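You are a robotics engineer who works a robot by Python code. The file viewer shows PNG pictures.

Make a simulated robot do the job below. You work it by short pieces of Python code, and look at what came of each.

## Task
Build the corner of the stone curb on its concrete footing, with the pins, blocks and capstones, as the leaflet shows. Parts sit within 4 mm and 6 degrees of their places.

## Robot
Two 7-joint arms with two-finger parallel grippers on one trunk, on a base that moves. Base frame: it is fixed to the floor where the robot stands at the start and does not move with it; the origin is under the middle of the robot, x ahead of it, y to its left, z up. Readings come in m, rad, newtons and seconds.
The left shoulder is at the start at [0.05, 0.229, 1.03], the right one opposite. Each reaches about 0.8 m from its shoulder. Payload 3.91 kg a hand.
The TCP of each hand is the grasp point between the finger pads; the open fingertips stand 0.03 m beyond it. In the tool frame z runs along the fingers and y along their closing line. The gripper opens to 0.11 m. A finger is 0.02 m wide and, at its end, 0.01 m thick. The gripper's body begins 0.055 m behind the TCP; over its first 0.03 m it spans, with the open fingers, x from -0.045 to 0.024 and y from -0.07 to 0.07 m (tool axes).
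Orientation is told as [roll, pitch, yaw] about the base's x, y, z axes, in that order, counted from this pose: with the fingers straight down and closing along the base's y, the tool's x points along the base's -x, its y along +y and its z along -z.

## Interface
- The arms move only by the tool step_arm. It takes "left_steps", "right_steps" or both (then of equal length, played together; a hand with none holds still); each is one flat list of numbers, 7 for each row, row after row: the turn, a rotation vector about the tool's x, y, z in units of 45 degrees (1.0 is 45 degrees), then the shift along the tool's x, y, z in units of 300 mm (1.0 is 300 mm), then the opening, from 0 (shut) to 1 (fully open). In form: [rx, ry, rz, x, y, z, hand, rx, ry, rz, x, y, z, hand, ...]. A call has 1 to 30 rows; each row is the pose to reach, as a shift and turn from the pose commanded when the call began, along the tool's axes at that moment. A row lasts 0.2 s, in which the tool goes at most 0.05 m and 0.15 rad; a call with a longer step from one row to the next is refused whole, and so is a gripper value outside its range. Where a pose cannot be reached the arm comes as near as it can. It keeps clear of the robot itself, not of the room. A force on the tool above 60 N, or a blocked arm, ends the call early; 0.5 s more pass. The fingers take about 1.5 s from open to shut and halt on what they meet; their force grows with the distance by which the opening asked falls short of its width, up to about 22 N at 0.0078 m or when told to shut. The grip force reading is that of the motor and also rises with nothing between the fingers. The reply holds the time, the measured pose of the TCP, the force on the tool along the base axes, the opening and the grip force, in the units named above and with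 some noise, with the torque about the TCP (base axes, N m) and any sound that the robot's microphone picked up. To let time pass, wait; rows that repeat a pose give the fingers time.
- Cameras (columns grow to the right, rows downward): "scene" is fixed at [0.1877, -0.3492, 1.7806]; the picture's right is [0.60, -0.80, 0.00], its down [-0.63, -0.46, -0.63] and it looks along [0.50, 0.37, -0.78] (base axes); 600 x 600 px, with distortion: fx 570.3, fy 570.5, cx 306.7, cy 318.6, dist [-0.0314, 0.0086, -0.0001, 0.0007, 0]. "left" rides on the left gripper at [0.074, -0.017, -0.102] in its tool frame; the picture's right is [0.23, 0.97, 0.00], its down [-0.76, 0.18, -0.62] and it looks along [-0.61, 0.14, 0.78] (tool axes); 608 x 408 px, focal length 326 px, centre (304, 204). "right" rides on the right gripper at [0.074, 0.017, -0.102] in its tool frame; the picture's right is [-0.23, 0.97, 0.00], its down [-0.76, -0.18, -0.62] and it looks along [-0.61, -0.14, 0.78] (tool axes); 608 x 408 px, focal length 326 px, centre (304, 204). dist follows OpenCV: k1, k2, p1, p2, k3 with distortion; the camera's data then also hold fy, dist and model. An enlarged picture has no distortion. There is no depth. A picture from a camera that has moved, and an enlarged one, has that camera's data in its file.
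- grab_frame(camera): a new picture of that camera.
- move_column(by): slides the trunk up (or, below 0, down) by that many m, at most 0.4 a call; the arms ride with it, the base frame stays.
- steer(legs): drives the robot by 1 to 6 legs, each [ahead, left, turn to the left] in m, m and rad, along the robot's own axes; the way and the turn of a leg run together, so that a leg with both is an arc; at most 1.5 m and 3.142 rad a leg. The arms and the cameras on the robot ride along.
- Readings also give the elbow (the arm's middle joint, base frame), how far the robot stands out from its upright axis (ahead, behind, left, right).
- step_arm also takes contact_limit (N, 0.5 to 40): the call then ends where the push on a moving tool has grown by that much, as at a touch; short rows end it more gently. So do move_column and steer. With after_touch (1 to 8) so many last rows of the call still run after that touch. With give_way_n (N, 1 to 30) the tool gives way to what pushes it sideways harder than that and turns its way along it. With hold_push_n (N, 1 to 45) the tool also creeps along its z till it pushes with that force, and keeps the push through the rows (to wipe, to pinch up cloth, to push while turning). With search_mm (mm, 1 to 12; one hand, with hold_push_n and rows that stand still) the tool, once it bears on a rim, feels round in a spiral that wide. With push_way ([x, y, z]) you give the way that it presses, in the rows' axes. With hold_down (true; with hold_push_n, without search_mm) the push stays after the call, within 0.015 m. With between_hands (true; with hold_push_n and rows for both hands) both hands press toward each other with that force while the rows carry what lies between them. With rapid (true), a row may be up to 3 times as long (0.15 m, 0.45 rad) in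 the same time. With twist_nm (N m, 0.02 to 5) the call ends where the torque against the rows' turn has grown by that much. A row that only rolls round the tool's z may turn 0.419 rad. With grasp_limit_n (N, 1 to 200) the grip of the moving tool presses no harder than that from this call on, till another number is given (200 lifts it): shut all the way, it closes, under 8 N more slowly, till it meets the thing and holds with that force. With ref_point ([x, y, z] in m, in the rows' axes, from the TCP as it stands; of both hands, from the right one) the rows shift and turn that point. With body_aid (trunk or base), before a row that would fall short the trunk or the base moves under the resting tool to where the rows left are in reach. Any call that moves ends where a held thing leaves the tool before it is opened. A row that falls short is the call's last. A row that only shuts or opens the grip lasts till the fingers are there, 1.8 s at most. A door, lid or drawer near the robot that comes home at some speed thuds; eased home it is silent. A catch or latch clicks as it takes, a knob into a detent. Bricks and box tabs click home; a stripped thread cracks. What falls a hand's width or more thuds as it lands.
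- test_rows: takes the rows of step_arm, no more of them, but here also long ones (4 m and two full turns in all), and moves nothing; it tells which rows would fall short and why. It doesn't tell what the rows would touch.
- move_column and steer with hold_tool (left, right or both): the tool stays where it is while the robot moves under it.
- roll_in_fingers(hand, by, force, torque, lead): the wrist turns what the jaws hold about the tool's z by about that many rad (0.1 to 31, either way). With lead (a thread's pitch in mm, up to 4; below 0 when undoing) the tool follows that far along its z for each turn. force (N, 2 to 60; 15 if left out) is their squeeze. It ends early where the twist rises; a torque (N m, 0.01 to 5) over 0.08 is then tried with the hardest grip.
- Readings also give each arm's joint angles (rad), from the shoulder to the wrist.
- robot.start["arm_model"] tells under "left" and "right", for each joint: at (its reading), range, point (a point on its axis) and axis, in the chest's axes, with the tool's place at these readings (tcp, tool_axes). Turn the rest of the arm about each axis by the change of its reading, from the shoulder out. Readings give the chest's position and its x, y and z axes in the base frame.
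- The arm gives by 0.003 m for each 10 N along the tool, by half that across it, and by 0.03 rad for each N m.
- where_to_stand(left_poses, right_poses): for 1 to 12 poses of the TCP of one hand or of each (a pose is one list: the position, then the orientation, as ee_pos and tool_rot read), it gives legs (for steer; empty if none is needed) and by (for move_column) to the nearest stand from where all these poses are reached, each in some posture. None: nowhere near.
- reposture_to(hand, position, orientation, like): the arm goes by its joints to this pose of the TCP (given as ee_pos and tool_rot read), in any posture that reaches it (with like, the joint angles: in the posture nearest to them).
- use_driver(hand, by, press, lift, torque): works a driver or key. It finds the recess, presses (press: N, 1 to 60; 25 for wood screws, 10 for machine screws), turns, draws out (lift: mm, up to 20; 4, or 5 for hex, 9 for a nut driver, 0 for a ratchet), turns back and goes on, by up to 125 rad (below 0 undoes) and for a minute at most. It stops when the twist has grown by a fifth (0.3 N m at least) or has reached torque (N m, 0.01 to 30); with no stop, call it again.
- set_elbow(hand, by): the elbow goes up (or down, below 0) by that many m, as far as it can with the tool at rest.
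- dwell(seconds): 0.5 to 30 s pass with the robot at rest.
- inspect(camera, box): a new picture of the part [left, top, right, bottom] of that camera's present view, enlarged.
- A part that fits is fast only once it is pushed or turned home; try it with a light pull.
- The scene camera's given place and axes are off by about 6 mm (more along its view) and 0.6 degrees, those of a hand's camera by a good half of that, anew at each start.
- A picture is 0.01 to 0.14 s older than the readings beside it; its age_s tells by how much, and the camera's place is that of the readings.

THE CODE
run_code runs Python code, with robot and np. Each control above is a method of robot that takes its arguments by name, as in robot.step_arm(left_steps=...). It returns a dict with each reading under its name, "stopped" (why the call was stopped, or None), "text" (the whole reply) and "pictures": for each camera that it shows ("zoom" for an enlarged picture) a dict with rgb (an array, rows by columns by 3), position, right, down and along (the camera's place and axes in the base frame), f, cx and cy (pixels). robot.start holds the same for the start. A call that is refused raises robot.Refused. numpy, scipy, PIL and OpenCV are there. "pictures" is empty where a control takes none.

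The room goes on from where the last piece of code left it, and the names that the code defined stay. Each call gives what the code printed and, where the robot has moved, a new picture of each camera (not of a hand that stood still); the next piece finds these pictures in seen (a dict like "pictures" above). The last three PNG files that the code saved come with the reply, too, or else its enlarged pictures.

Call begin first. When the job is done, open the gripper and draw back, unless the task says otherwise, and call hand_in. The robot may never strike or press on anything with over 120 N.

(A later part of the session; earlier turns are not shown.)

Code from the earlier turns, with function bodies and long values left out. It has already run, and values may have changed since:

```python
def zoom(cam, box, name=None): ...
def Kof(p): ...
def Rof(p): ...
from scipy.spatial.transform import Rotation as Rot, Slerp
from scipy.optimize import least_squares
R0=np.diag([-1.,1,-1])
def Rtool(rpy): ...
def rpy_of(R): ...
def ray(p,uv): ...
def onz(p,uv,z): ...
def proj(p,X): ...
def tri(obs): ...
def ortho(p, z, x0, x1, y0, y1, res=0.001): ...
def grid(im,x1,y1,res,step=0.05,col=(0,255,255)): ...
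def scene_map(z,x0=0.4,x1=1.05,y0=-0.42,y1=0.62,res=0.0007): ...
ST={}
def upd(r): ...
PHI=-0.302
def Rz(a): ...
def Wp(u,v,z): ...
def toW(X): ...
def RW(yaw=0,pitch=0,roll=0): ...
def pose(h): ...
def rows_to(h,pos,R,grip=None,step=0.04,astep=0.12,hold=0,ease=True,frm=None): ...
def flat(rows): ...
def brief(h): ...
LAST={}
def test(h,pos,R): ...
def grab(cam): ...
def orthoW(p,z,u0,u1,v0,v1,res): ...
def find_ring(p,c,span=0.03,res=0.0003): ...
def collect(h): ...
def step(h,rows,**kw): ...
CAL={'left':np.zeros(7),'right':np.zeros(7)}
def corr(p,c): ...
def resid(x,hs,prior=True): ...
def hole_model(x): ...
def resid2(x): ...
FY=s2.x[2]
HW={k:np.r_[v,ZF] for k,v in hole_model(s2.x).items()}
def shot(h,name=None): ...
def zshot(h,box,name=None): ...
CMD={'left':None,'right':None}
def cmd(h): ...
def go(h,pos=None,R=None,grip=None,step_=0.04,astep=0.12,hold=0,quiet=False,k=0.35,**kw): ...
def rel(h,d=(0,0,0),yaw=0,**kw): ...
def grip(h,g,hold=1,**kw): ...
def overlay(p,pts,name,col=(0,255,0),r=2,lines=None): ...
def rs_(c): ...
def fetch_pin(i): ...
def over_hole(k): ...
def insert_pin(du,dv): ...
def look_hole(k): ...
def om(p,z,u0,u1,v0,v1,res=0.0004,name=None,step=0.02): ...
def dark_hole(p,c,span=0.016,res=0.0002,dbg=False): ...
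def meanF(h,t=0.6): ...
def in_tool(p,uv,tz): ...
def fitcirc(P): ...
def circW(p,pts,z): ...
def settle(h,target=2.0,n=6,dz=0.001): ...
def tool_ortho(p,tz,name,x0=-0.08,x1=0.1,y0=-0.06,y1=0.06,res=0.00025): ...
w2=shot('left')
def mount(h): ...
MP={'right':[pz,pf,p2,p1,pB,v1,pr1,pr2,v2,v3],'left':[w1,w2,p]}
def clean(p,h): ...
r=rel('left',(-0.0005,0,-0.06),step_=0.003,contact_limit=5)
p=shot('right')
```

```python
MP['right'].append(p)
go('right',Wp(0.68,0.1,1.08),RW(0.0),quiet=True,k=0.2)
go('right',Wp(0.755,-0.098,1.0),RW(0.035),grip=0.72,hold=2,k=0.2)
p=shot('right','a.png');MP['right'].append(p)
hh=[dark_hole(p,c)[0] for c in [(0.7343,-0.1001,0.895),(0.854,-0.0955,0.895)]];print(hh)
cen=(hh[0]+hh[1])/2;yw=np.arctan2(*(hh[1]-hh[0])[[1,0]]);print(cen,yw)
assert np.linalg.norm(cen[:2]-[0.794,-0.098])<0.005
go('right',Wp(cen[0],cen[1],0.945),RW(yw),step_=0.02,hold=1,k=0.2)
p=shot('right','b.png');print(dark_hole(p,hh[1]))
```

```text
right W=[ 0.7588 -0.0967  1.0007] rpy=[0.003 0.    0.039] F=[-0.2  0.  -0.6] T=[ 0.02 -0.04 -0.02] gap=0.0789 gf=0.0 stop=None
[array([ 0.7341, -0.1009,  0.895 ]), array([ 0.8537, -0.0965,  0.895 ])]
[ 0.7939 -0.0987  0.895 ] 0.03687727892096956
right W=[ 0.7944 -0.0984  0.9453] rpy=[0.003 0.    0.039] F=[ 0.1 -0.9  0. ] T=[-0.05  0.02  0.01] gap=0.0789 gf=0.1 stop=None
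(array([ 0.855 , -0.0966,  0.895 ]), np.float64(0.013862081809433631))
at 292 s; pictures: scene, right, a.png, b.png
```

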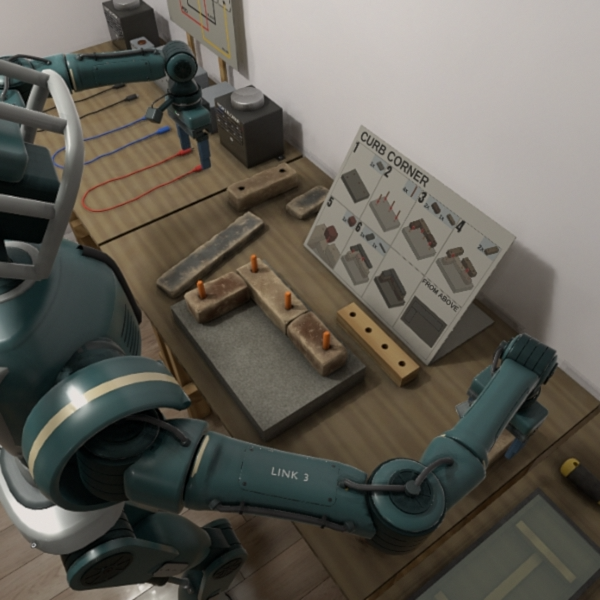

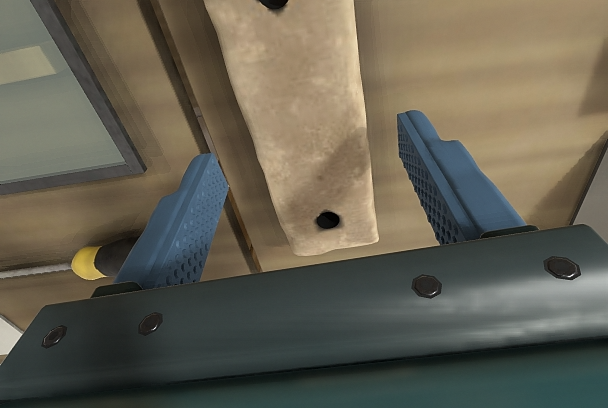

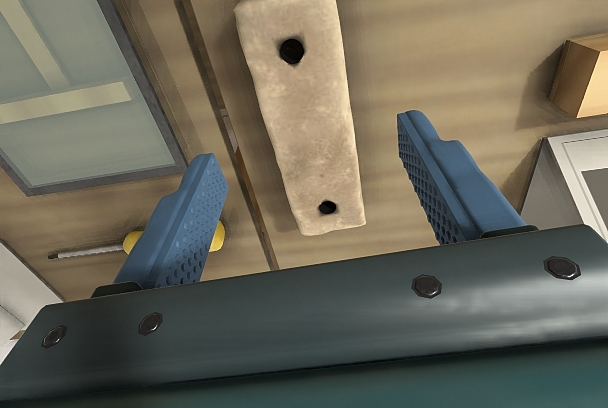

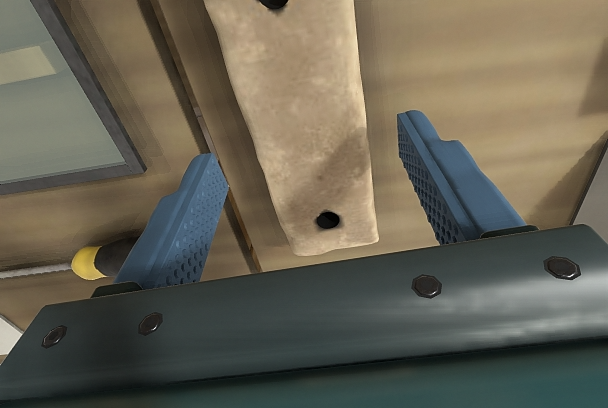

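```python
r=go('right',Wp(cen[0]-0.001,cen[1]+0.0005,0.890),RW(yw),step_=0.01,contact_limit=4,k=0.2)
assert not r['stopped']
grip('right',0.0);zg=ST['right_ee_pos'][2]
assert ST['right_finger_gap']>0.05
rel('right',(0,0,0.02),step_=0.008,hold=2);print(meanF('right'))
p=shot('right');MP['right'].append(p)
q=tool_ortho(clean(p,'right'),-0.004,'a.png')
rel('right',(0,0,0.135),step_=0.025,quiet=True)
mid=(HW['C']+HW['D'])/2
go('right',Wp(0.72,0.06,1.045),RW(-0.8),step_=0.025,astep=0.1,quiet=True,k=0.2)
go('right',Wp(mid[0],mid[1],1.045),RW(FY-np.pi/2),step_=0.025,astep=0.1,hold=2,k=0.2)
go('right',Wp(mid[0],mid[1],1.030),RW(FY-np.pi/2),step_=0.008,hold=2,k=0.2)
pz=zshot('right',[196,0,316,80],'b.png')
ps=corr(zoom('scene',[270,260,370,360],'c.png'),CAL['scene'])
zt=ST['right_ee_pos'][2];print(dark_hole(ps,(HW['D'][0],HW['D'][1],zt+0.004)),HW['D'])
```

```text
right W=[ 0.7931 -0.0983  0.8901] rpy=[0.001 0.    0.039] F=[ 0.2 -0.4  0.7] T=[ 0.01 -0.03 -0.01] gap=0.0789 gf=0.1 stop=None
right W=[ 0.793  -0.0981  0.891 ] rpy=[0.003 0.    0.039] F=[ 0.3  1.  -0.7] T=[-0.02  0.    0.02] gap=0.0584 gf=21.7 stop=None
right W=[ 0.7957 -0.0993  0.9105] rpy=[-0.003 -0.001  0.041] F=[ -0.6   0.1 -10. ] T=[-0.    0.01  0.01] gap=0.0584 gf=21.2 stop=None
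[ 0.4501  0.3707 -9.85  ]
right W=[0.6779 0.2568 1.0468] rpy=[ 0.001 -0.003 -1.578] F=[  0.3  -0.2 -10.2] T=[0.04 0.   0.03] gap=0.0584 gf=21.4 stop=None
right W=[0.6757 0.2574 1.0298] rpy=[ 0.001 -0.003 -1.578] F=[  0.4   0.2 -11.1] T=[0.01 0.01 0.02] gap=0.0584 gf=22.2 stop=None
(array([0.6754, 0.1959, 1.0338]), np.float64(0.014156549874221281)) [0.6756 0.1972 0.8939]
at 307 s; pictures: scene, right, a.png, b.png, c.png
```

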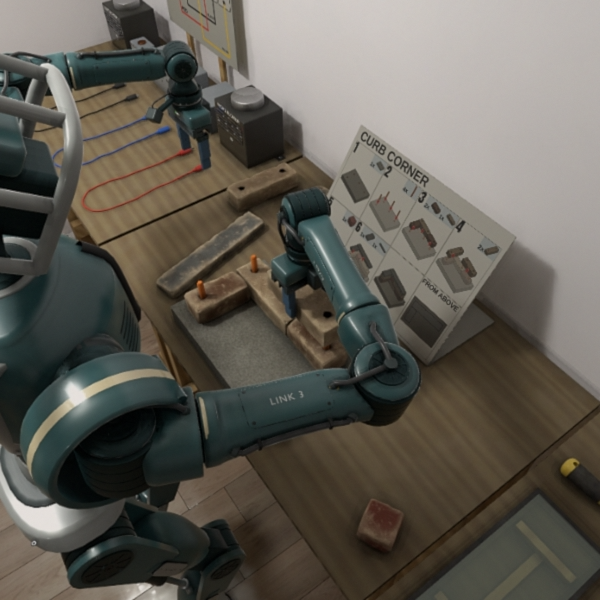

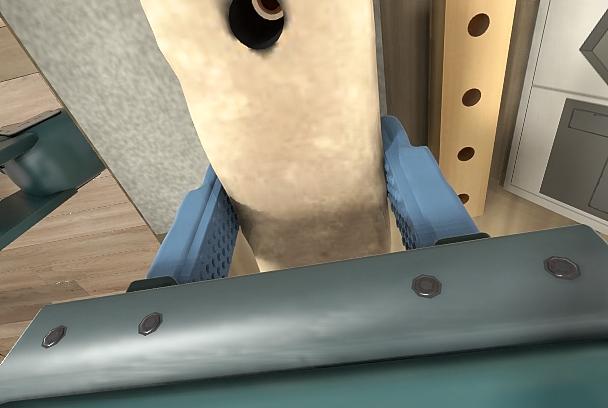

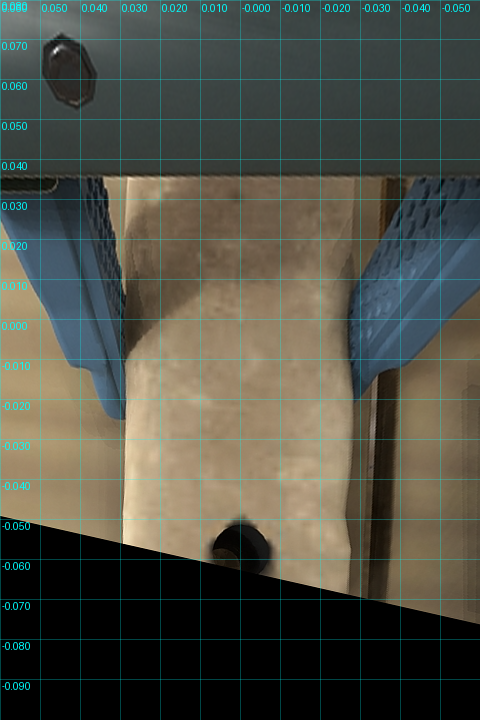

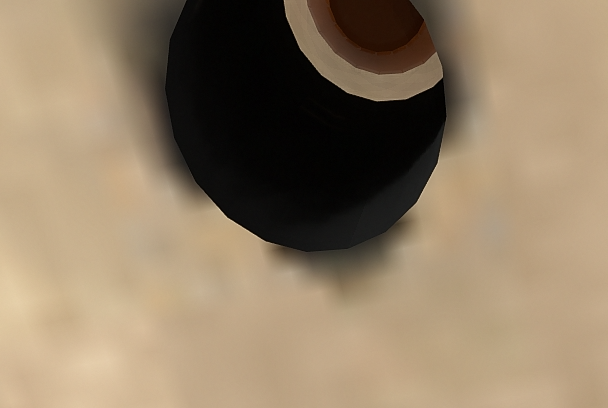

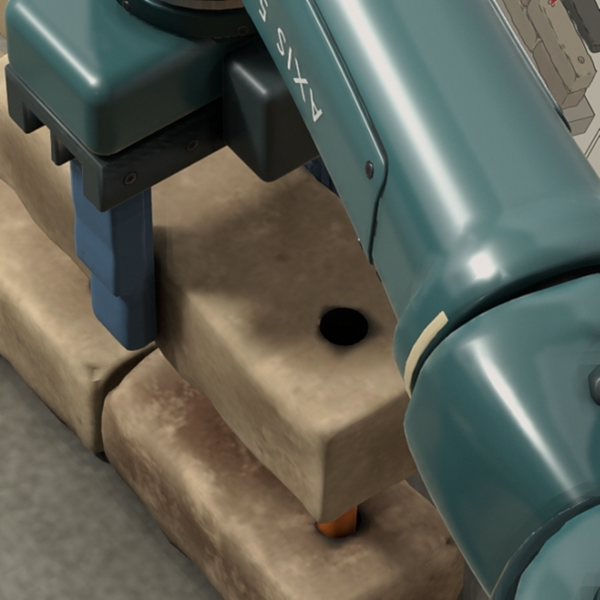

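```python
r=rel('right',(0,0,-0.02),step_=0.002,contact_limit=4)
if not r['stopped']:
    r=rel('right',(0.0003,0,-0.035),step_=0.003,contact_limit=6)
    if ST['right_ee_pos'][2]<0.985: settle('right')
p=shot('right','a.png')
ps=corr(zoom('scene',[270,270,370,370],'c.png'),CAL['scene'])
```

```text
right W=[0.6767 0.256  1.0098] rpy=[ 0.002 -0.002 -1.586] F=[ 0.5 -0.8 -9.5] T=[-0.02 -0.01  0.01] gap=0.0584 gf=21.9 stop=None
  >> stopped in row 13 (right hand): the force on the tool changed by as much as was asked; the commanded pose now lies on the row's line, as far along as the tool got
right W=[0.6767 0.2566 0.9799] rpy=[ 0.     0.002 -1.584] F=[-0.6  0.3 -8.7] T=[ 0.01  0.03 -0.05] gap=0.0584 gf=22.4 stop=stopped in row 13 (right hand): the force on the tool changed by as much as was asked; the commanded pose now lies on the row's line, as far along as the tool got
 F [-0.7 -0.1 -8.5] z 0.98 T [ 0.09  0.08 -0.03]
 F [-0.4  0.  -3.1] z 0.98 T [-0.09 -0.1  -0.02]
 F [-0.4  0.1 -0.2] z 0.98 T [ 0.02 -0.23 -0.07]
 F [-2.1 -2.4  5.2] z 0.98 T [-0.29  0.41  0.03]
at 316 s; pictures: scene, right, a.png, c.png
```

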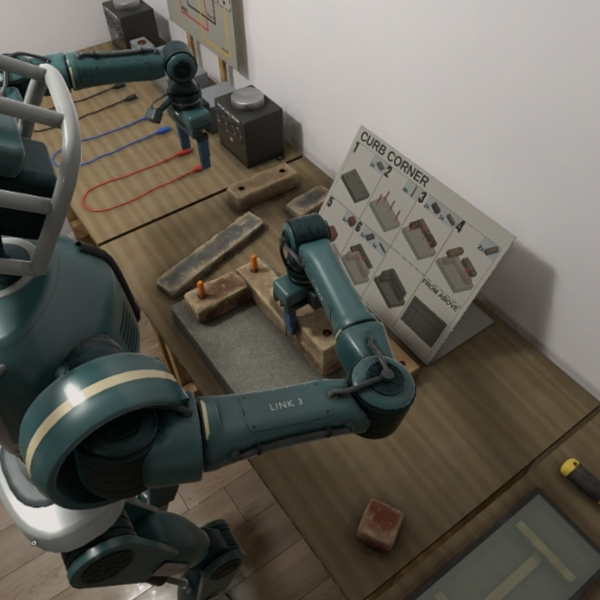

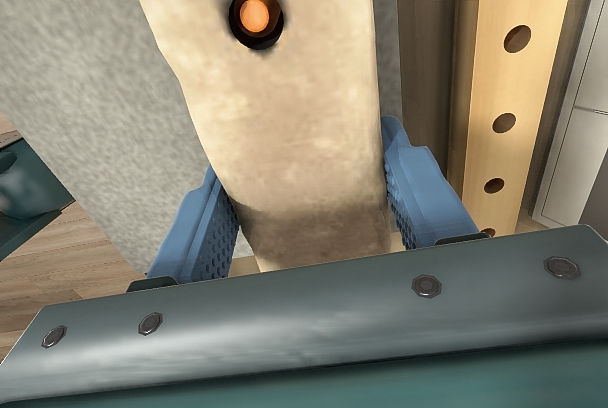

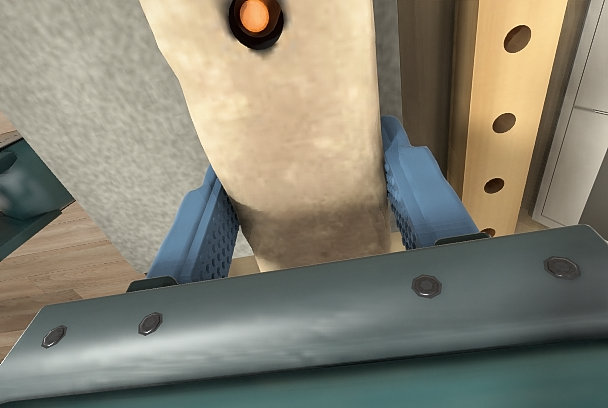

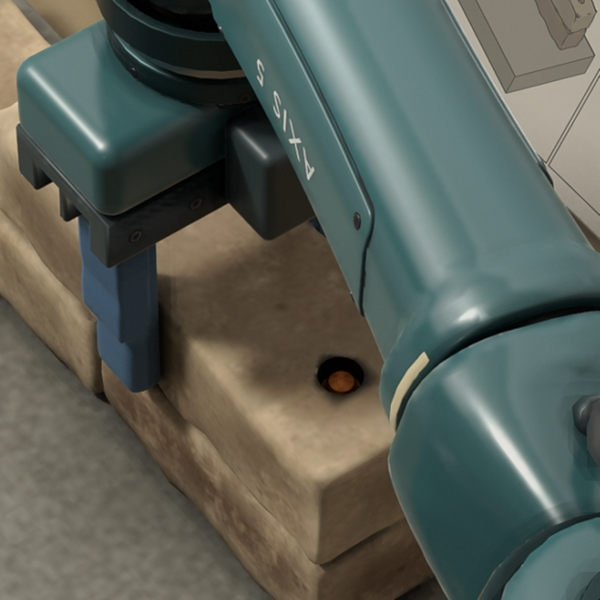

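```python
grip('right',0.72)
rel('right',(0,0,0.08),step_=0.025,quiet=True)
go('right',Wp(0.62,0.0,1.07),RW(-0.5),quiet=True)
test('left',Wp(0.885,0.728,0.89),RW(0))
test('left',Wp(0.885,0.728,0.96),RW(0))
test('left',Wp(0.95,0.615,0.885),RW(0.1))
print(robot.where_to_stand(left_poses=[list(Wp(0.885,0.728,0.89))+[0,0,PHI],list(Wp(0.95,0.615,0.885))+[0,0,PHI+0.1],list(Wp(0.619,0.438,1.04))+[0,0,PHI]])['text'])
print(toW(np.r_[ST['robot x, y, heading'][:2],0]),ST['robot x, y, heading'],ST['chest position'])
```

```text
right W=[0.6754 0.2566 0.9794] rpy=[ 0.    -0.002 -1.585] F=[-0.4 -0.4  0.5] T=[ 0.01 -0.05 -0.01] gap=0.0794 gf=0.1 stop=None
left hand would fall short: row 4, 5 (row 4: the arm is stretched; short by 0.003 m and 0.0 rad; no clear posture reaches the last pose from here; it does with the base 0.1 m ahead and 0.0 to the left; with body_aid the robot looks for a place from which the rows are in reach)
left hand would fall short: row 4 (row 4: the arm is stretched; short by 0.031 m and 0.0 rad; no clear posture reaches the last pose from here; it does with the base 0.1 m ahead and 0.0 to the left; it does with the tool turned by [0.244, -0.471, 0.0] rad about the base axes; with body_aid the robot looks for a place from which the rows are in reach)
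left hand would fall short: row 5, 6, 7 (row 5: the arm is stretched; short by 0.018 m and 0.0 rad; no clear posture reaches the last pose from here; it does with the base 0.2 m ahead and 0.0 to the left; with body_aid the robot looks for a place from which the rows are in reach)
legs: [[0.0, 0.225, 0.0], [0.0, 0.0, -1.047]]
by: -0.1
[0.2363 0.2954 0.    ] [0.3135, 0.2117, -0.292] [0.3135, 0.2129, 1.2219]
at 322 s; pictures: scene, right
```

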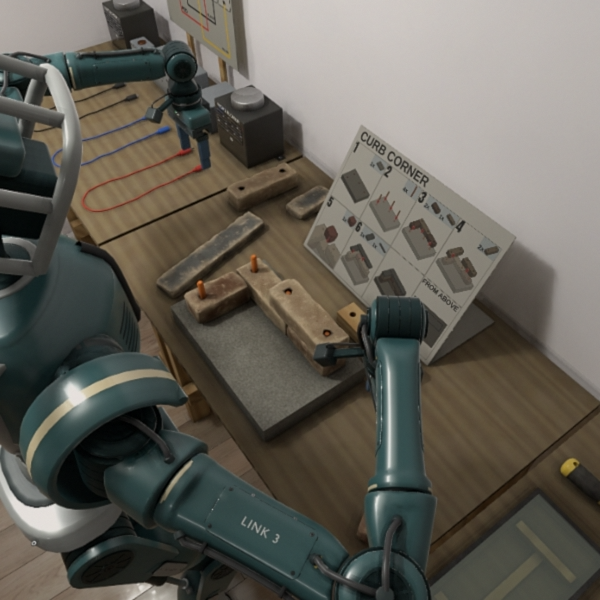

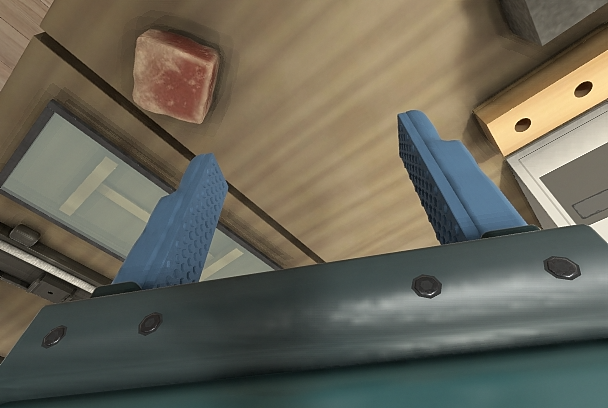

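```python
go('right',Wp(0.58,0.10,1.06),RW(-1.8),quiet=True)
Rl=Rz(PHI)@Rot.from_euler('y',0.25).as_matrix()@Rz(-np.pi+0.3)@R0
go('right',Wp(0.52,0.17,1.05),Rl,hold=2)
b1=shot('right','a.png')
Rl=Rz(PHI)@Rot.from_euler('y',0.25).as_matrix()@Rz(-np.pi-0.7)@R0
go('right',Wp(0.50,0.05,1.05),Rl,hold=2)
b2=shot('right','b.png')
```

```text
right W=[0.5206 0.1718 1.0485] rpy=[-0.071 -0.236 -2.837] F=[-0.  -0.5 -0.2] T=[0. 0. 0.] gap=0.0794 gf=0.0 stop=None
right W=[0.502  0.0497 1.0484] rpy=[ 0.162 -0.188  2.429] F=[ 0.3 -0.9  0.2] T=[ 0.02 -0.    0.04] gap=0.0794 gf=0.0 stop=None
at 330 s; pictures: scene, right, a.png, b.png
```

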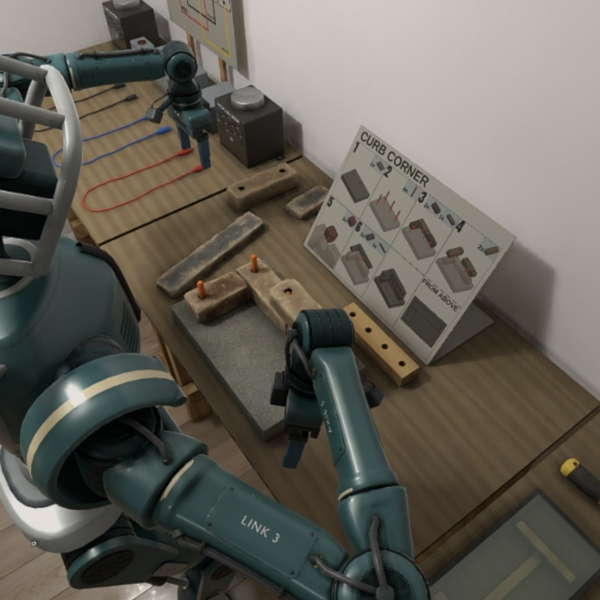

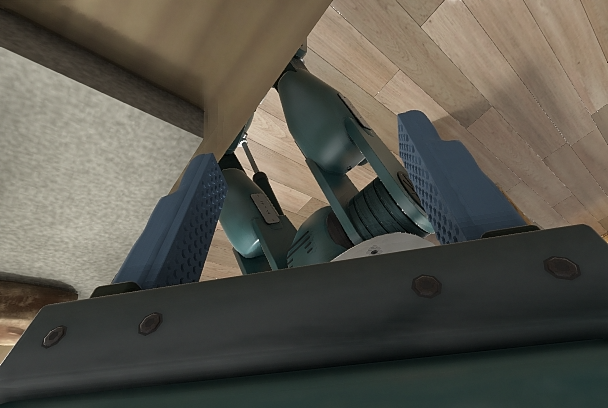

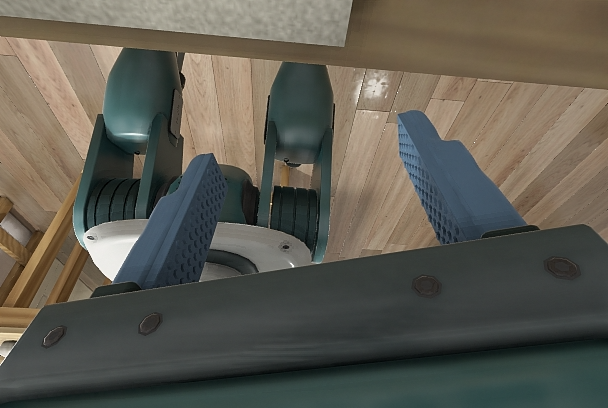

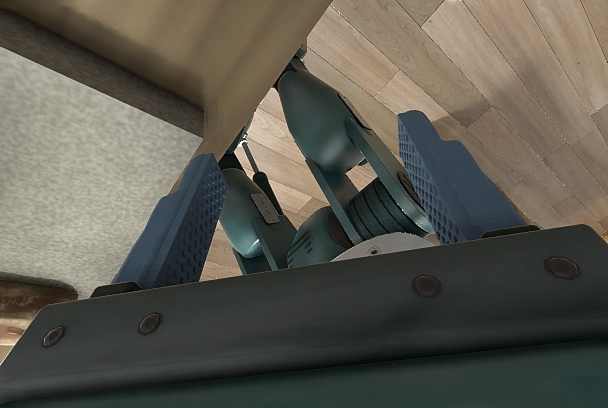

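```python
X,e=tri([(b1,(286,245)),(b2,(374,251))]);print('pelvis bolt',toW(X),e)
for z in (0.75,0.8,0.85): print(z,'hip front',toW(onz(b1,(235,166),z)),'pelvis rim',toW(onz(b1,(235,223),X[2])))
print('table edge',toW(onz(b1,(300,62),0.849)))
```

```text
pelvis bolt [0.2578 0.1776 0.9181] [0.0004363786424453101, 0.00043637864244537637]
0.75 hip front [0.2195 0.269  0.75  ] pelvis rim [0.3013 0.2369 0.9181]
0.8 hip front [0.2715 0.2569 0.8   ] pelvis rim [0.3013 0.2369 0.9181]
0.85 hip front [0.3235 0.2448 0.85  ] pelvis rim [0.3013 0.2369 0.9181]
table edge [0.4606 0.1745 0.849 ]
at 330 s; pictures: none, as the robot has not moved
```

```python
go('right',Wp(0.58,0.02,1.09),RW(-2.0),quiet=True)
go('right',Wp(0.60,-0.05,1.09),RW(-0.6),quiet=True)
go('left',Wp(0.64,0.60,1.09),RW(0),quiet=True)
r=upd(robot.steer(legs=[[0.0,0.12,0],[0.07,0,0]]));CMD['left']=CMD['right']=None
print(r['text'])
print(toW(np.r_[ST['robot x, y, heading'][:2],0]))
test('left',Wp(0.885,0.728,0.89),RW(0))
test('left',Wp(0.885,0.728,1.0),RW(0))
test('left',Wp(0.95,0.615,0.885),RW(0.1))
test('left',Wp(0.95,0.615,0.93),RW(0.1))
test('left',Wp(0.619,0.438,1.04),RW(0))
```

```text
t: 341.2
left_ee_pos: [0.8942, 0.4718, 1.0879]
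left_tool_rot: [0.002, 0.002, -0.307]
left_ft_force: [-0.2, 0.1, 0.3]
left_ft_torque: [-0.01, 0.0, 0.0]
left_finger_gap: 0.0794
left_finger_force: 0.0
left_joint angles: [2.072, 1.126, -1.976, 1.972, 1.784, -1.541, 0.794]
left_elbow: [0.7404, 0.729, 1.2809]
right_ee_pos: [0.6587, -0.1323, 1.0887]
right_tool_rot: [-0.002, 0.004, -0.91]
right_ft_force: [0.4, -0.2, 0.2]
right_ft_torque: [-0.03, 0.01, -0.01]
right_finger_gap: 0.0794
right_finger_force: 0.0
right_joint angles: [1.34, 1.354, -1.108, 2.087, -1.492, 1.803, -1.801]
right_elbow: [0.384, -0.2376, 1.2067]
trunk travel left (down, up): [-0.439, 0.064]
robot x, y, heading: [0.4133, 0.305, -0.298]
stands out: [0.457, 0.295, 0.569, 0.594]
chest position: [0.4147, 0.307, 1.2198]
chest axes: [[0.955, -0.2967, -0.0004], [0.2967, 0.955, 0.0001], [0.0004, -0.0002, 1.0]]
[0.3039 0.4141 0.    ]
every row is in reach
every row is in reach
left hand would fall short: row 7 (row 7: the arm is stretched; short by 0.003 m and 0.0 rad; another posture of the arm reaches the last pose; with body_aid the robot looks for a place from which the rows are in reach)
every row is in reach
every row is in reach
at 341 s; pictures: scene, right, left
```

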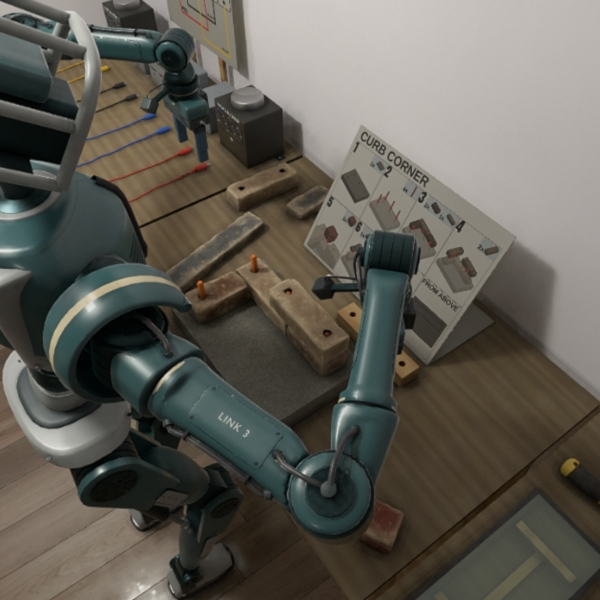

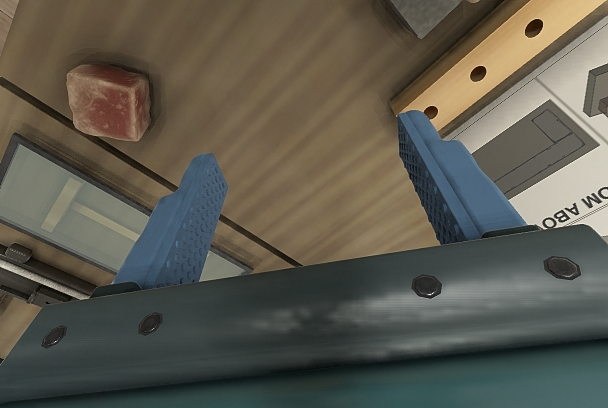

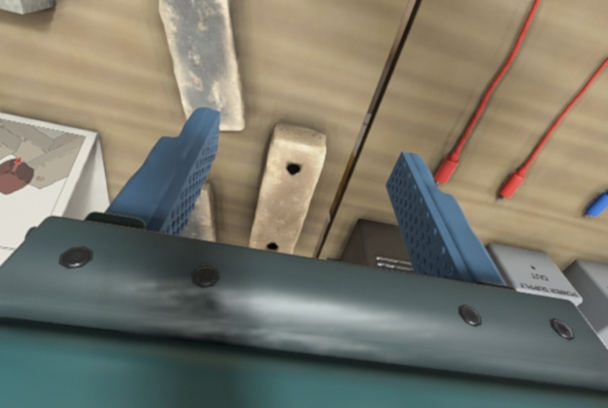

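```python
go('left',Wp(0.845,0.728,1.0),RW(0),grip=0.7,hold=2,k=0.5)
p=shot('left','a.png');MP['left'].append(p)
hh=[dark_hole(p,c)[0] for c in [(0.825,0.729,0.895),(0.945,0.727,0.895)]];print(hh)
print([dark_hole(w2,c)[0] for c in [(0.825,0.729,0.895),(0.945,0.727,0.895)]])
cen=(hh[0]+hh[1])/2;yw=np.arctan2(*(hh[1]-hh[0])[[1,0]]);print(cen,yw)
assert np.linalg.norm(cen[:2]-[0.885,0.728])<0.008
go('left',Wp(cen[0]-0.001,cen[1],0.945),RW(yw),step_=0.02,hold=1,k=0.3)
p=shot('left','b.png');print(dark_hole(p,hh[1]));MP['left'].append(p)
```

```text
left W=[0.8437 0.7261 1.    ] rpy=[ 0.     0.002 -0.005] F=[-0.6 -0.5  0.2] T=[ 0.05 -0.03 -0.01] gap=0.0776 gf=0.0 stop=None
[array([0.825 , 0.7278, 0.895 ]), array([0.9444, 0.7254, 0.895 ])]
[array([0.825 , 0.7294, 0.895 ]), array([0.9453, 0.7274, 0.895 ])]
[0.8847 0.7266 0.895 ] -0.019743324303845983
left W=[0.8852 0.7271 0.946 ] rpy=[-0.003  0.002 -0.015] F=[ 0.8 -0.1  1.1] T=[-0.02  0.03  0.01] gap=0.0776 gf=0.0 stop=None
(array([0.9441, 0.726 , 0.895 ]), np.float64(0.01363425735166143))
at 344 s; pictures: scene, left, a.png, b.png
```

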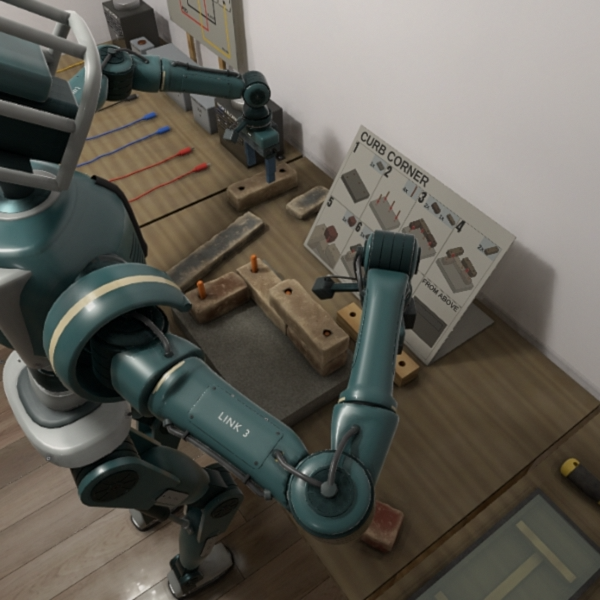

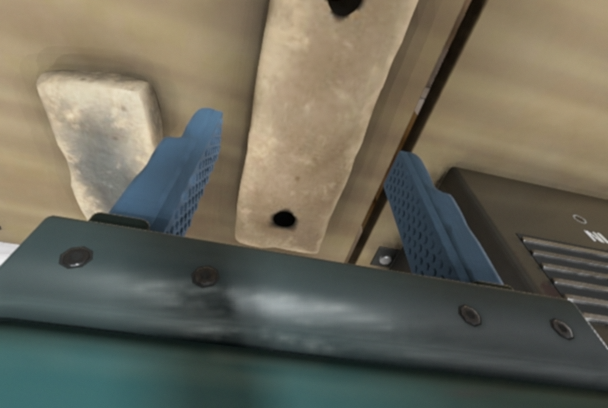

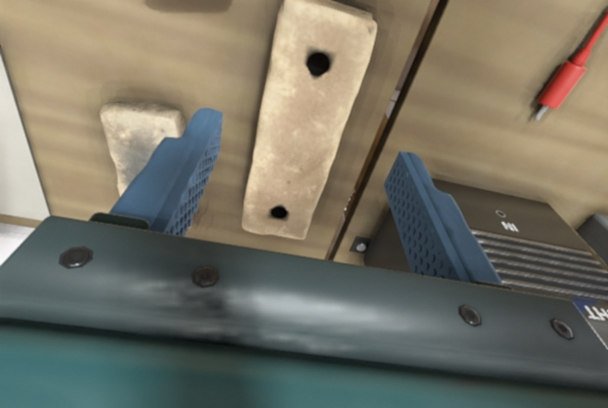

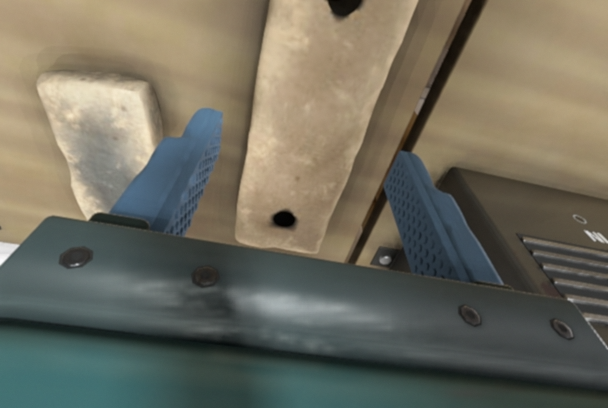

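```python
r=go('left',Wp(cen[0]-0.001,cen[1]+0.0003,0.890),RW(yw),step_=0.01,contact_limit=4,k=0.2)
assert not r['stopped']
grip('left',0.0);zg=ST['left_ee_pos'][2]
assert ST['left_finger_gap']>0.05
rel('left',(0,0,0.02),step_=0.008,hold=2);print(meanF('left'))
p=shot('left');MP['left'].append(p)
q=tool_ortho(clean(p,'left'),-0.004,'a.png')
rel('left',(-0.03,0,0.135),step_=0.025,quiet=True)
mid=(HW['A']+HW['B'])/2
go('left',Wp(mid[0],mid[1],1.045),RW(FY),step_=0.025,astep=0.1,hold=2,k=0.2)
go('left',Wp(mid[0],mid[1],1.031),RW(FY),step_=0.008,hold=2,k=0.2)
pz=zshot('left',[292,0,412,80],'b.png')
ps=corr(zoom('scene',[175,200,295,320],'c.png'),CAL['scene'])
zt=ST['left_ee_pos'][2]
for k in 'AB': print(dark_hole(ps,(HW[k][0],HW[k][1],zt+0.003)),HW[k])
```

```text
left W=[0.8839 0.7279 0.8893] rpy=[-0.001  0.    -0.022] F=[-0.2 -1.2 -0.5] T=[ 0.01  0.   -0.01] gap=0.0776 gf=0.1 stop=None
left W=[0.884  0.728  0.8895] rpy=[-0.001 -0.002 -0.022] F=[-0.2  0.  -0.6] T=[ 0.03 -0.02 -0.02] gap=0.0584 gf=22.5 stop=None
left W=[0.8821 0.7273 0.9105] rpy=[-0.001  0.002 -0.022] F=[  0.1   0.7 -11.1] T=[0.01 0.03 0.04] gap=0.0586 gf=21.8 stop=None
[-0.2822 -0.0355 -9.68  ]
left W=[0.6188 0.4381 1.0462] rpy=[ 0.001  0.001 -0.012] F=[-0.1  0.4 -9.9] T=[ 0.01  0.03 -0.03] gap=0.0586 gf=21.7 stop=None
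left W=[0.6184 0.436  1.0321] rpy=[ 0.001  0.001 -0.012] F=[ 0.2  0.9 -9.9] T=[0.   0.05 0.04] gap=0.0586 gf=22.1 stop=None
(array([0.56  , 0.437 , 1.0351]), np.float64(0.013949979642183079)) [0.5587 0.4387 0.8939]
(array([0.6805, 0.4366, 1.0351]), np.float64(0.013959103836789428)) [0.6787 0.4371 0.8939]
at 357 s; pictures: scene, left, a.png, b.png, c.png
```

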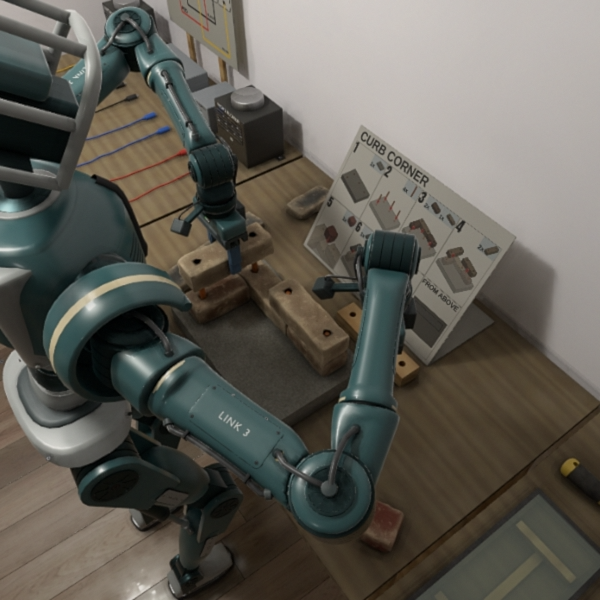

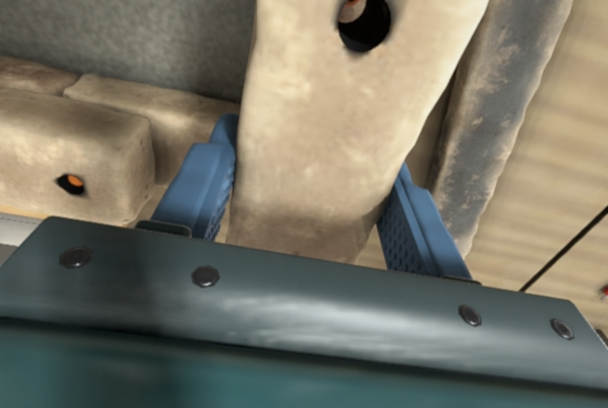

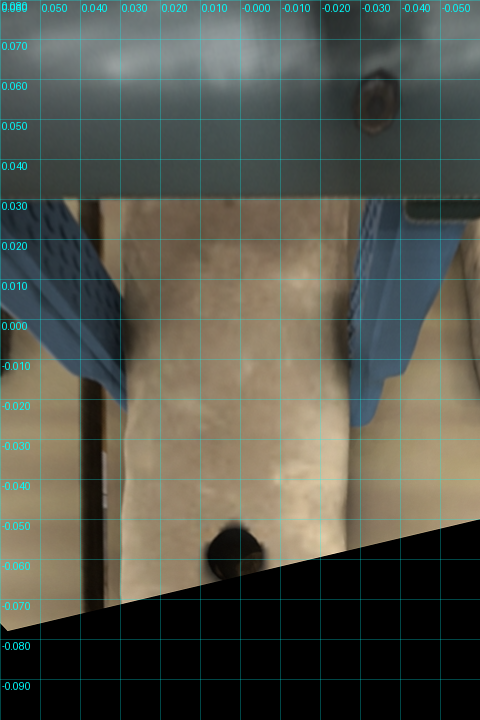

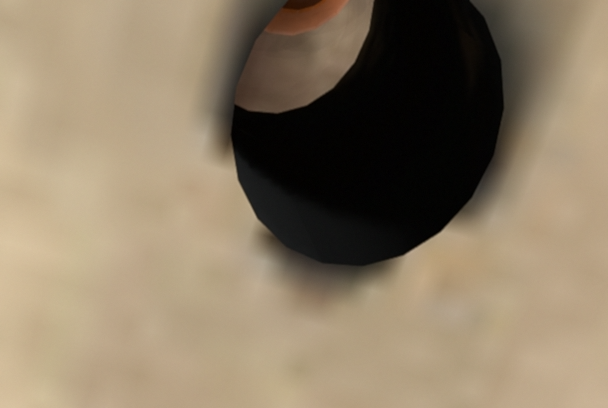

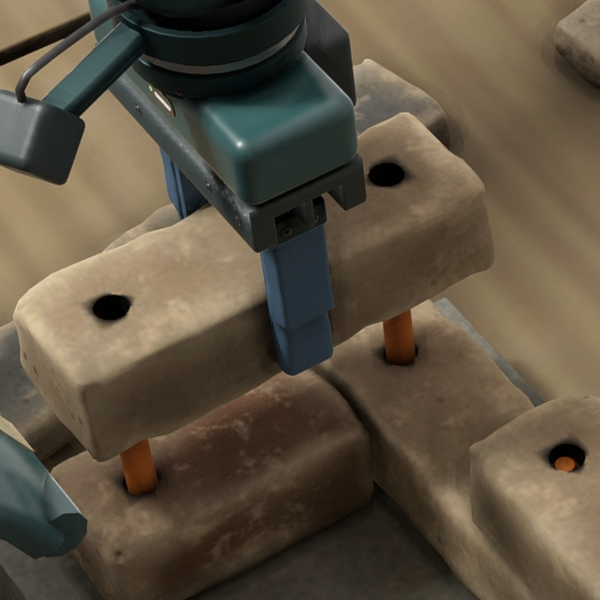

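```python
def circW_r(p,pts,z,r):
    P=np.array([toW(onz(p,uv,z))[:2] for uv in pts]);c0,_=fitcirc(P)
    s=least_squares(lambda c:np.linalg.norm(P-c,axis=1)-r,c0);return s.x,c0
zc=pz['position'][2]-0.0994
print('bot open',circW_r(pz,[(236,104),(252,111),(277,113),(305,106),(333,88),(355,60),(369,30),(374,3)],zc-0.038,0.0066))
print('pin',circW_r(pz,[(267,32),(280,36),(300,35),(320,27),(337,14),(348,1)],0.977,0.006))
print('pins at block top',toW(onz(ps,(142,481),0.939)),toW(onz(ps,(401,353),0.939)))
```

```text
bot open (array([0.5593, 0.4383]), array([0.5592, 0.4382]))
pin (array([0.5567, 0.4401]), array([0.5571, 0.4404]))
pins at block top [0.558  0.4378 0.939 ] [0.6781 0.4353 0.939 ]
at 357 s; pictures: none, as the robot has not moved
```

```python
rel('left',(-0.0022,0.0005,-0.004),yaw=-0.016,hold=2)
pz=zshot('left',[292,0,412,80],'b.png')
ps=corr(zoom('scene',[175,200,295,320],'c.png'),CAL['scene'])
for k in 'AB': print(dark_hole(ps,(HW[k][0],HW[k][1],zt+0.003-0.004)),HW[k])
```

```text
left W=[0.616  0.4362 1.0271] rpy=[ 0.     0.    -0.026] F=[ 0.4  0.2 -9.6] T=[0.01 0.   0.  ] gap=0.0586 gf=21.9 stop=None
(array([0.5577, 0.4379, 1.0311]), np.float64(0.01393902272494689)) [0.5587 0.4387 0.8939]
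(array([0.6779, 0.4356, 1.0311]), np.float64(0.013999179644737627)) [0.6787 0.4371 0.8939]
at 358 s; pictures: scene, left, b.png, c.png
```

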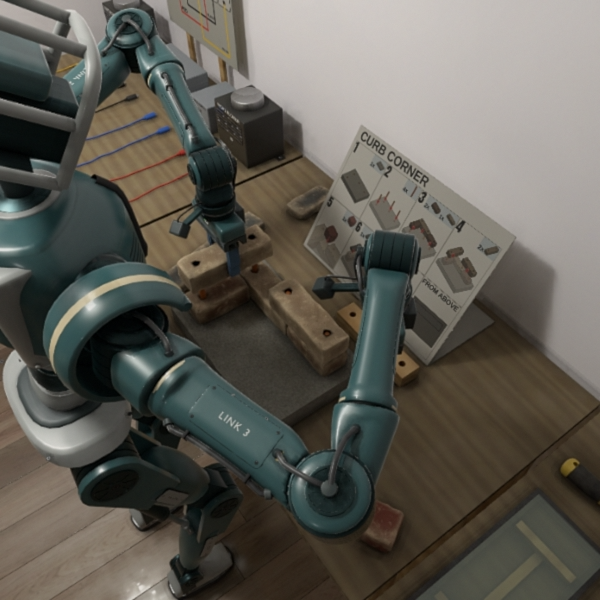

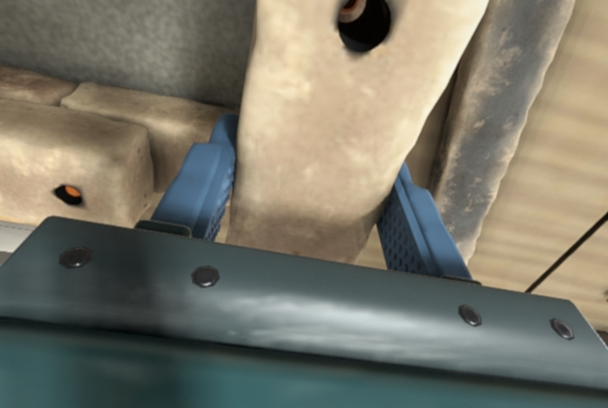

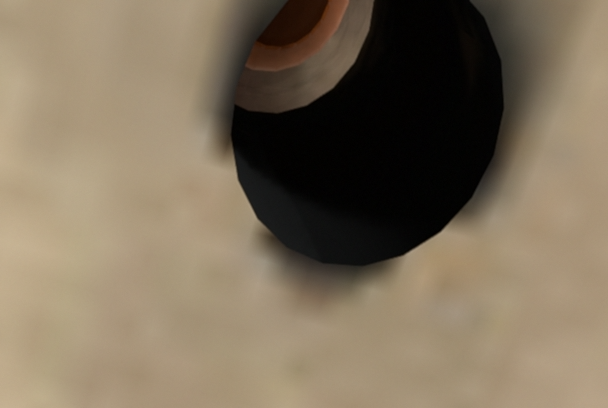

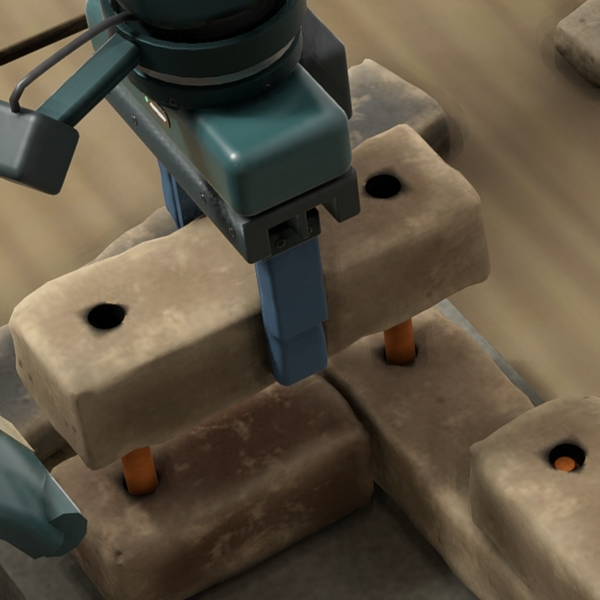

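```python
r=rel('left',(0,0,-0.02),step_=0.002,contact_limit=4)
if not r['stopped']:
    r=rel('left',(0.0008,0.0003,-0.033),yaw=0.005,step_=0.003,contact_limit=6)
    if ST['left_ee_pos'][2]<0.984: settle('left',1.0)
p=shot('left','a.png')
ps=corr(zoom('scene',[175,220,295,340],'c.png'),CAL['scene'])
```

```text
left W=[0.6156 0.4375 1.0074] rpy=[ 0.     0.    -0.026] F=[ 0.2  0.8 -9.5] T=[ 0.01 -0.01  0.03] gap=0.0586 gf=21.8 stop=None
  >> stopped in row 13 (left hand): the force on the tool changed by as much as was asked; the commanded pose now lies on the row's line, as far along as the tool got
left W=[0.6172 0.4382 0.9806] rpy=[-0.001  0.    -0.026] F=[-1.1  0.1 -9.2] T=[-0.01 -0.09  0.04] gap=0.0586 gf=21.7 stop=stopped in row 13 (left hand): the force on the tool changed by as much as was asked; the commanded pose now lies on the row's line, as far along as the tool got
 F [ 0.3  0.2 -9.1] z 0.9788 T [-0.05 -0.04 -0.01]
 F [-0.2  0.2 -2.9] z 0.9788 T [0.16 0.04 0.03]
 F [0.  0.7 0.1] z 0.9788 T [ 0.19  0.01 -0.02]
 F [0.1 0.5 3.2] z 0.9788 T [ 0.23 -0.01 -0.01]
at 367 s; pictures: scene, left, a.png, c.png
```

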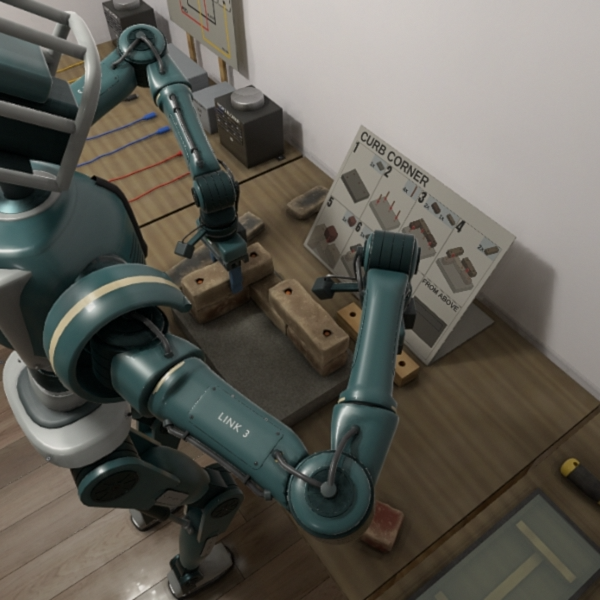

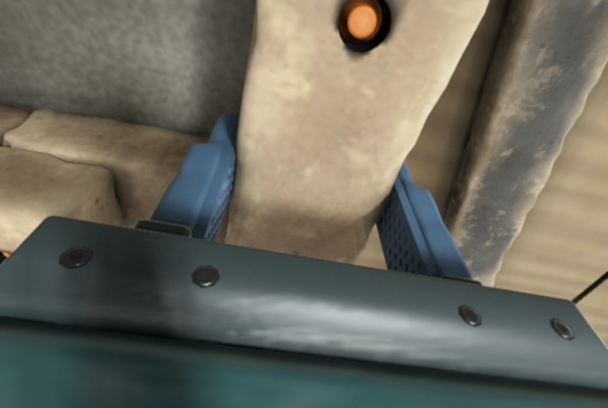

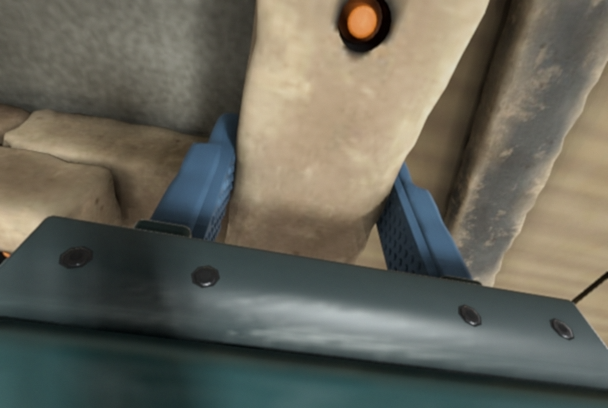

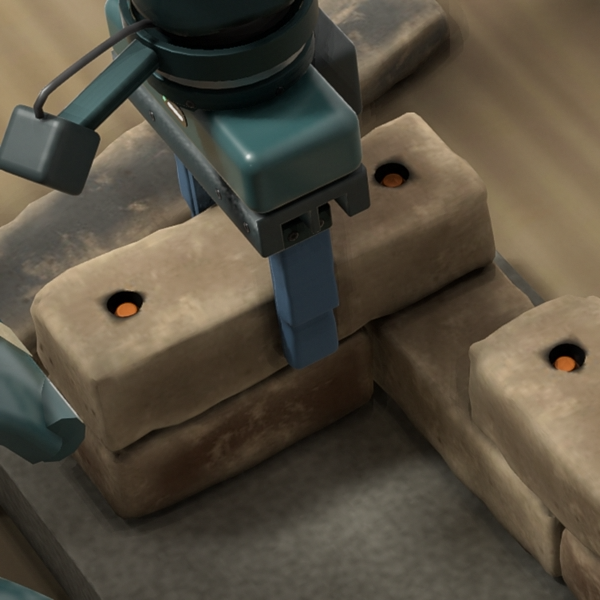

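```python
grip('left',0.72)
rel('left',(0,0,0.09),step_=0.025,quiet=True)
go('left',Wp(0.70,0.70,1.08),RW(0),quiet=True)
go('right',Wp(0.70,0.37,1.10),RW(0.0,0.15),grip=1.0,hold=4)
g1=shot('right');om(g1,0.984,0.6,0.74,0.26,0.50,res=0.00025,name='a.png',step=0.01)
go('right',Wp(0.62,0.05,1.08),RW(0),quiet=True)
go('right',Wp(0.535,-0.075,1.0),RW(0.0),hold=2)
c1=shot('right');om(c1,0.894,0.5,0.63,-0.15,-0.02,res=0.0002,name='b.png',step=0.01)
print(LAST['r']['text'])
```

```text
left W=[0.6167 0.4392 0.9779] rpy=[ 0.     0.    -0.026] F=[ 0.   0.2 -0.1] T=[-0.01 -0.   -0.03] gap=0.0793 gf=0.1 stop=None
right W=[0.6983 0.3704 1.0972] rpy=[-0.003  0.15  -0.   ] F=[ 0.6  0.1 -0.4] T=[0.01 0.   0.01] gap=0.1099 gf=0.0 stop=None
right W=[ 0.5338 -0.0743  0.9999] rpy=[-0.003 -0.001  0.002] F=[ 0.  -0.1 -0.1] T=[ 0.01 -0.03  0.01] gap=0.1099 gf=0.1 stop=None
t: 379.5
left_ee_pos: [0.8761, 0.4598, 1.0754]
left_tool_rot: [-0.003, -0.004, -0.301]
left_ft_force: [0.0, -0.8, -0.1]
left_mean force: [-0.03, 0.01, 0.08]
left_ft_torque: [-0.01, 0.01, 0.02]
left_finger_gap: 0.0793
left_finger_force: 0.2
left_joint angles: [2.016, 1.131, -1.937, 2.046, 1.751, -1.518, 0.874]
left_elbow: [0.7427, 0.7283, 1.2792]
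right_ee_pos: [0.4875, -0.2297, 0.9999]
right_tool_rot: [-0.003, -0.001, -0.3]
right_ft_force: [0.0, -0.1, -0.1]
right_mean force: [0.22, -0.44, 0.24]
right_ft_torque: [0.0, -0.03, 0.01]
right_finger_gap: 0.1099
right_finger_force: 0.1
right_joint angles: [1.082, 2.04, -1.36, 2.175, -1.522, 1.26, -2.991]
right_elbow: [0.2065, -0.1681, 1.2813]
right joints allow a turn about the tool's z of: [5.934, 0.0]
trunk travel left (down, up): [-0.438, 0.065]
robot x, y, heading: [0.4137, 0.3049, -0.298]
stands out: [0.443, 0.295, 0.569, 0.571]
chest position: [0.4138, 0.306, 1.2194]
chest axes: [[0.955, -0.2967, -0.0001], [0.2967, 0.955, -0.0001], [0.0001, 0.0001, 1.0]]
at 380 s; pictures: scene, right, left, a.png, b.png
```

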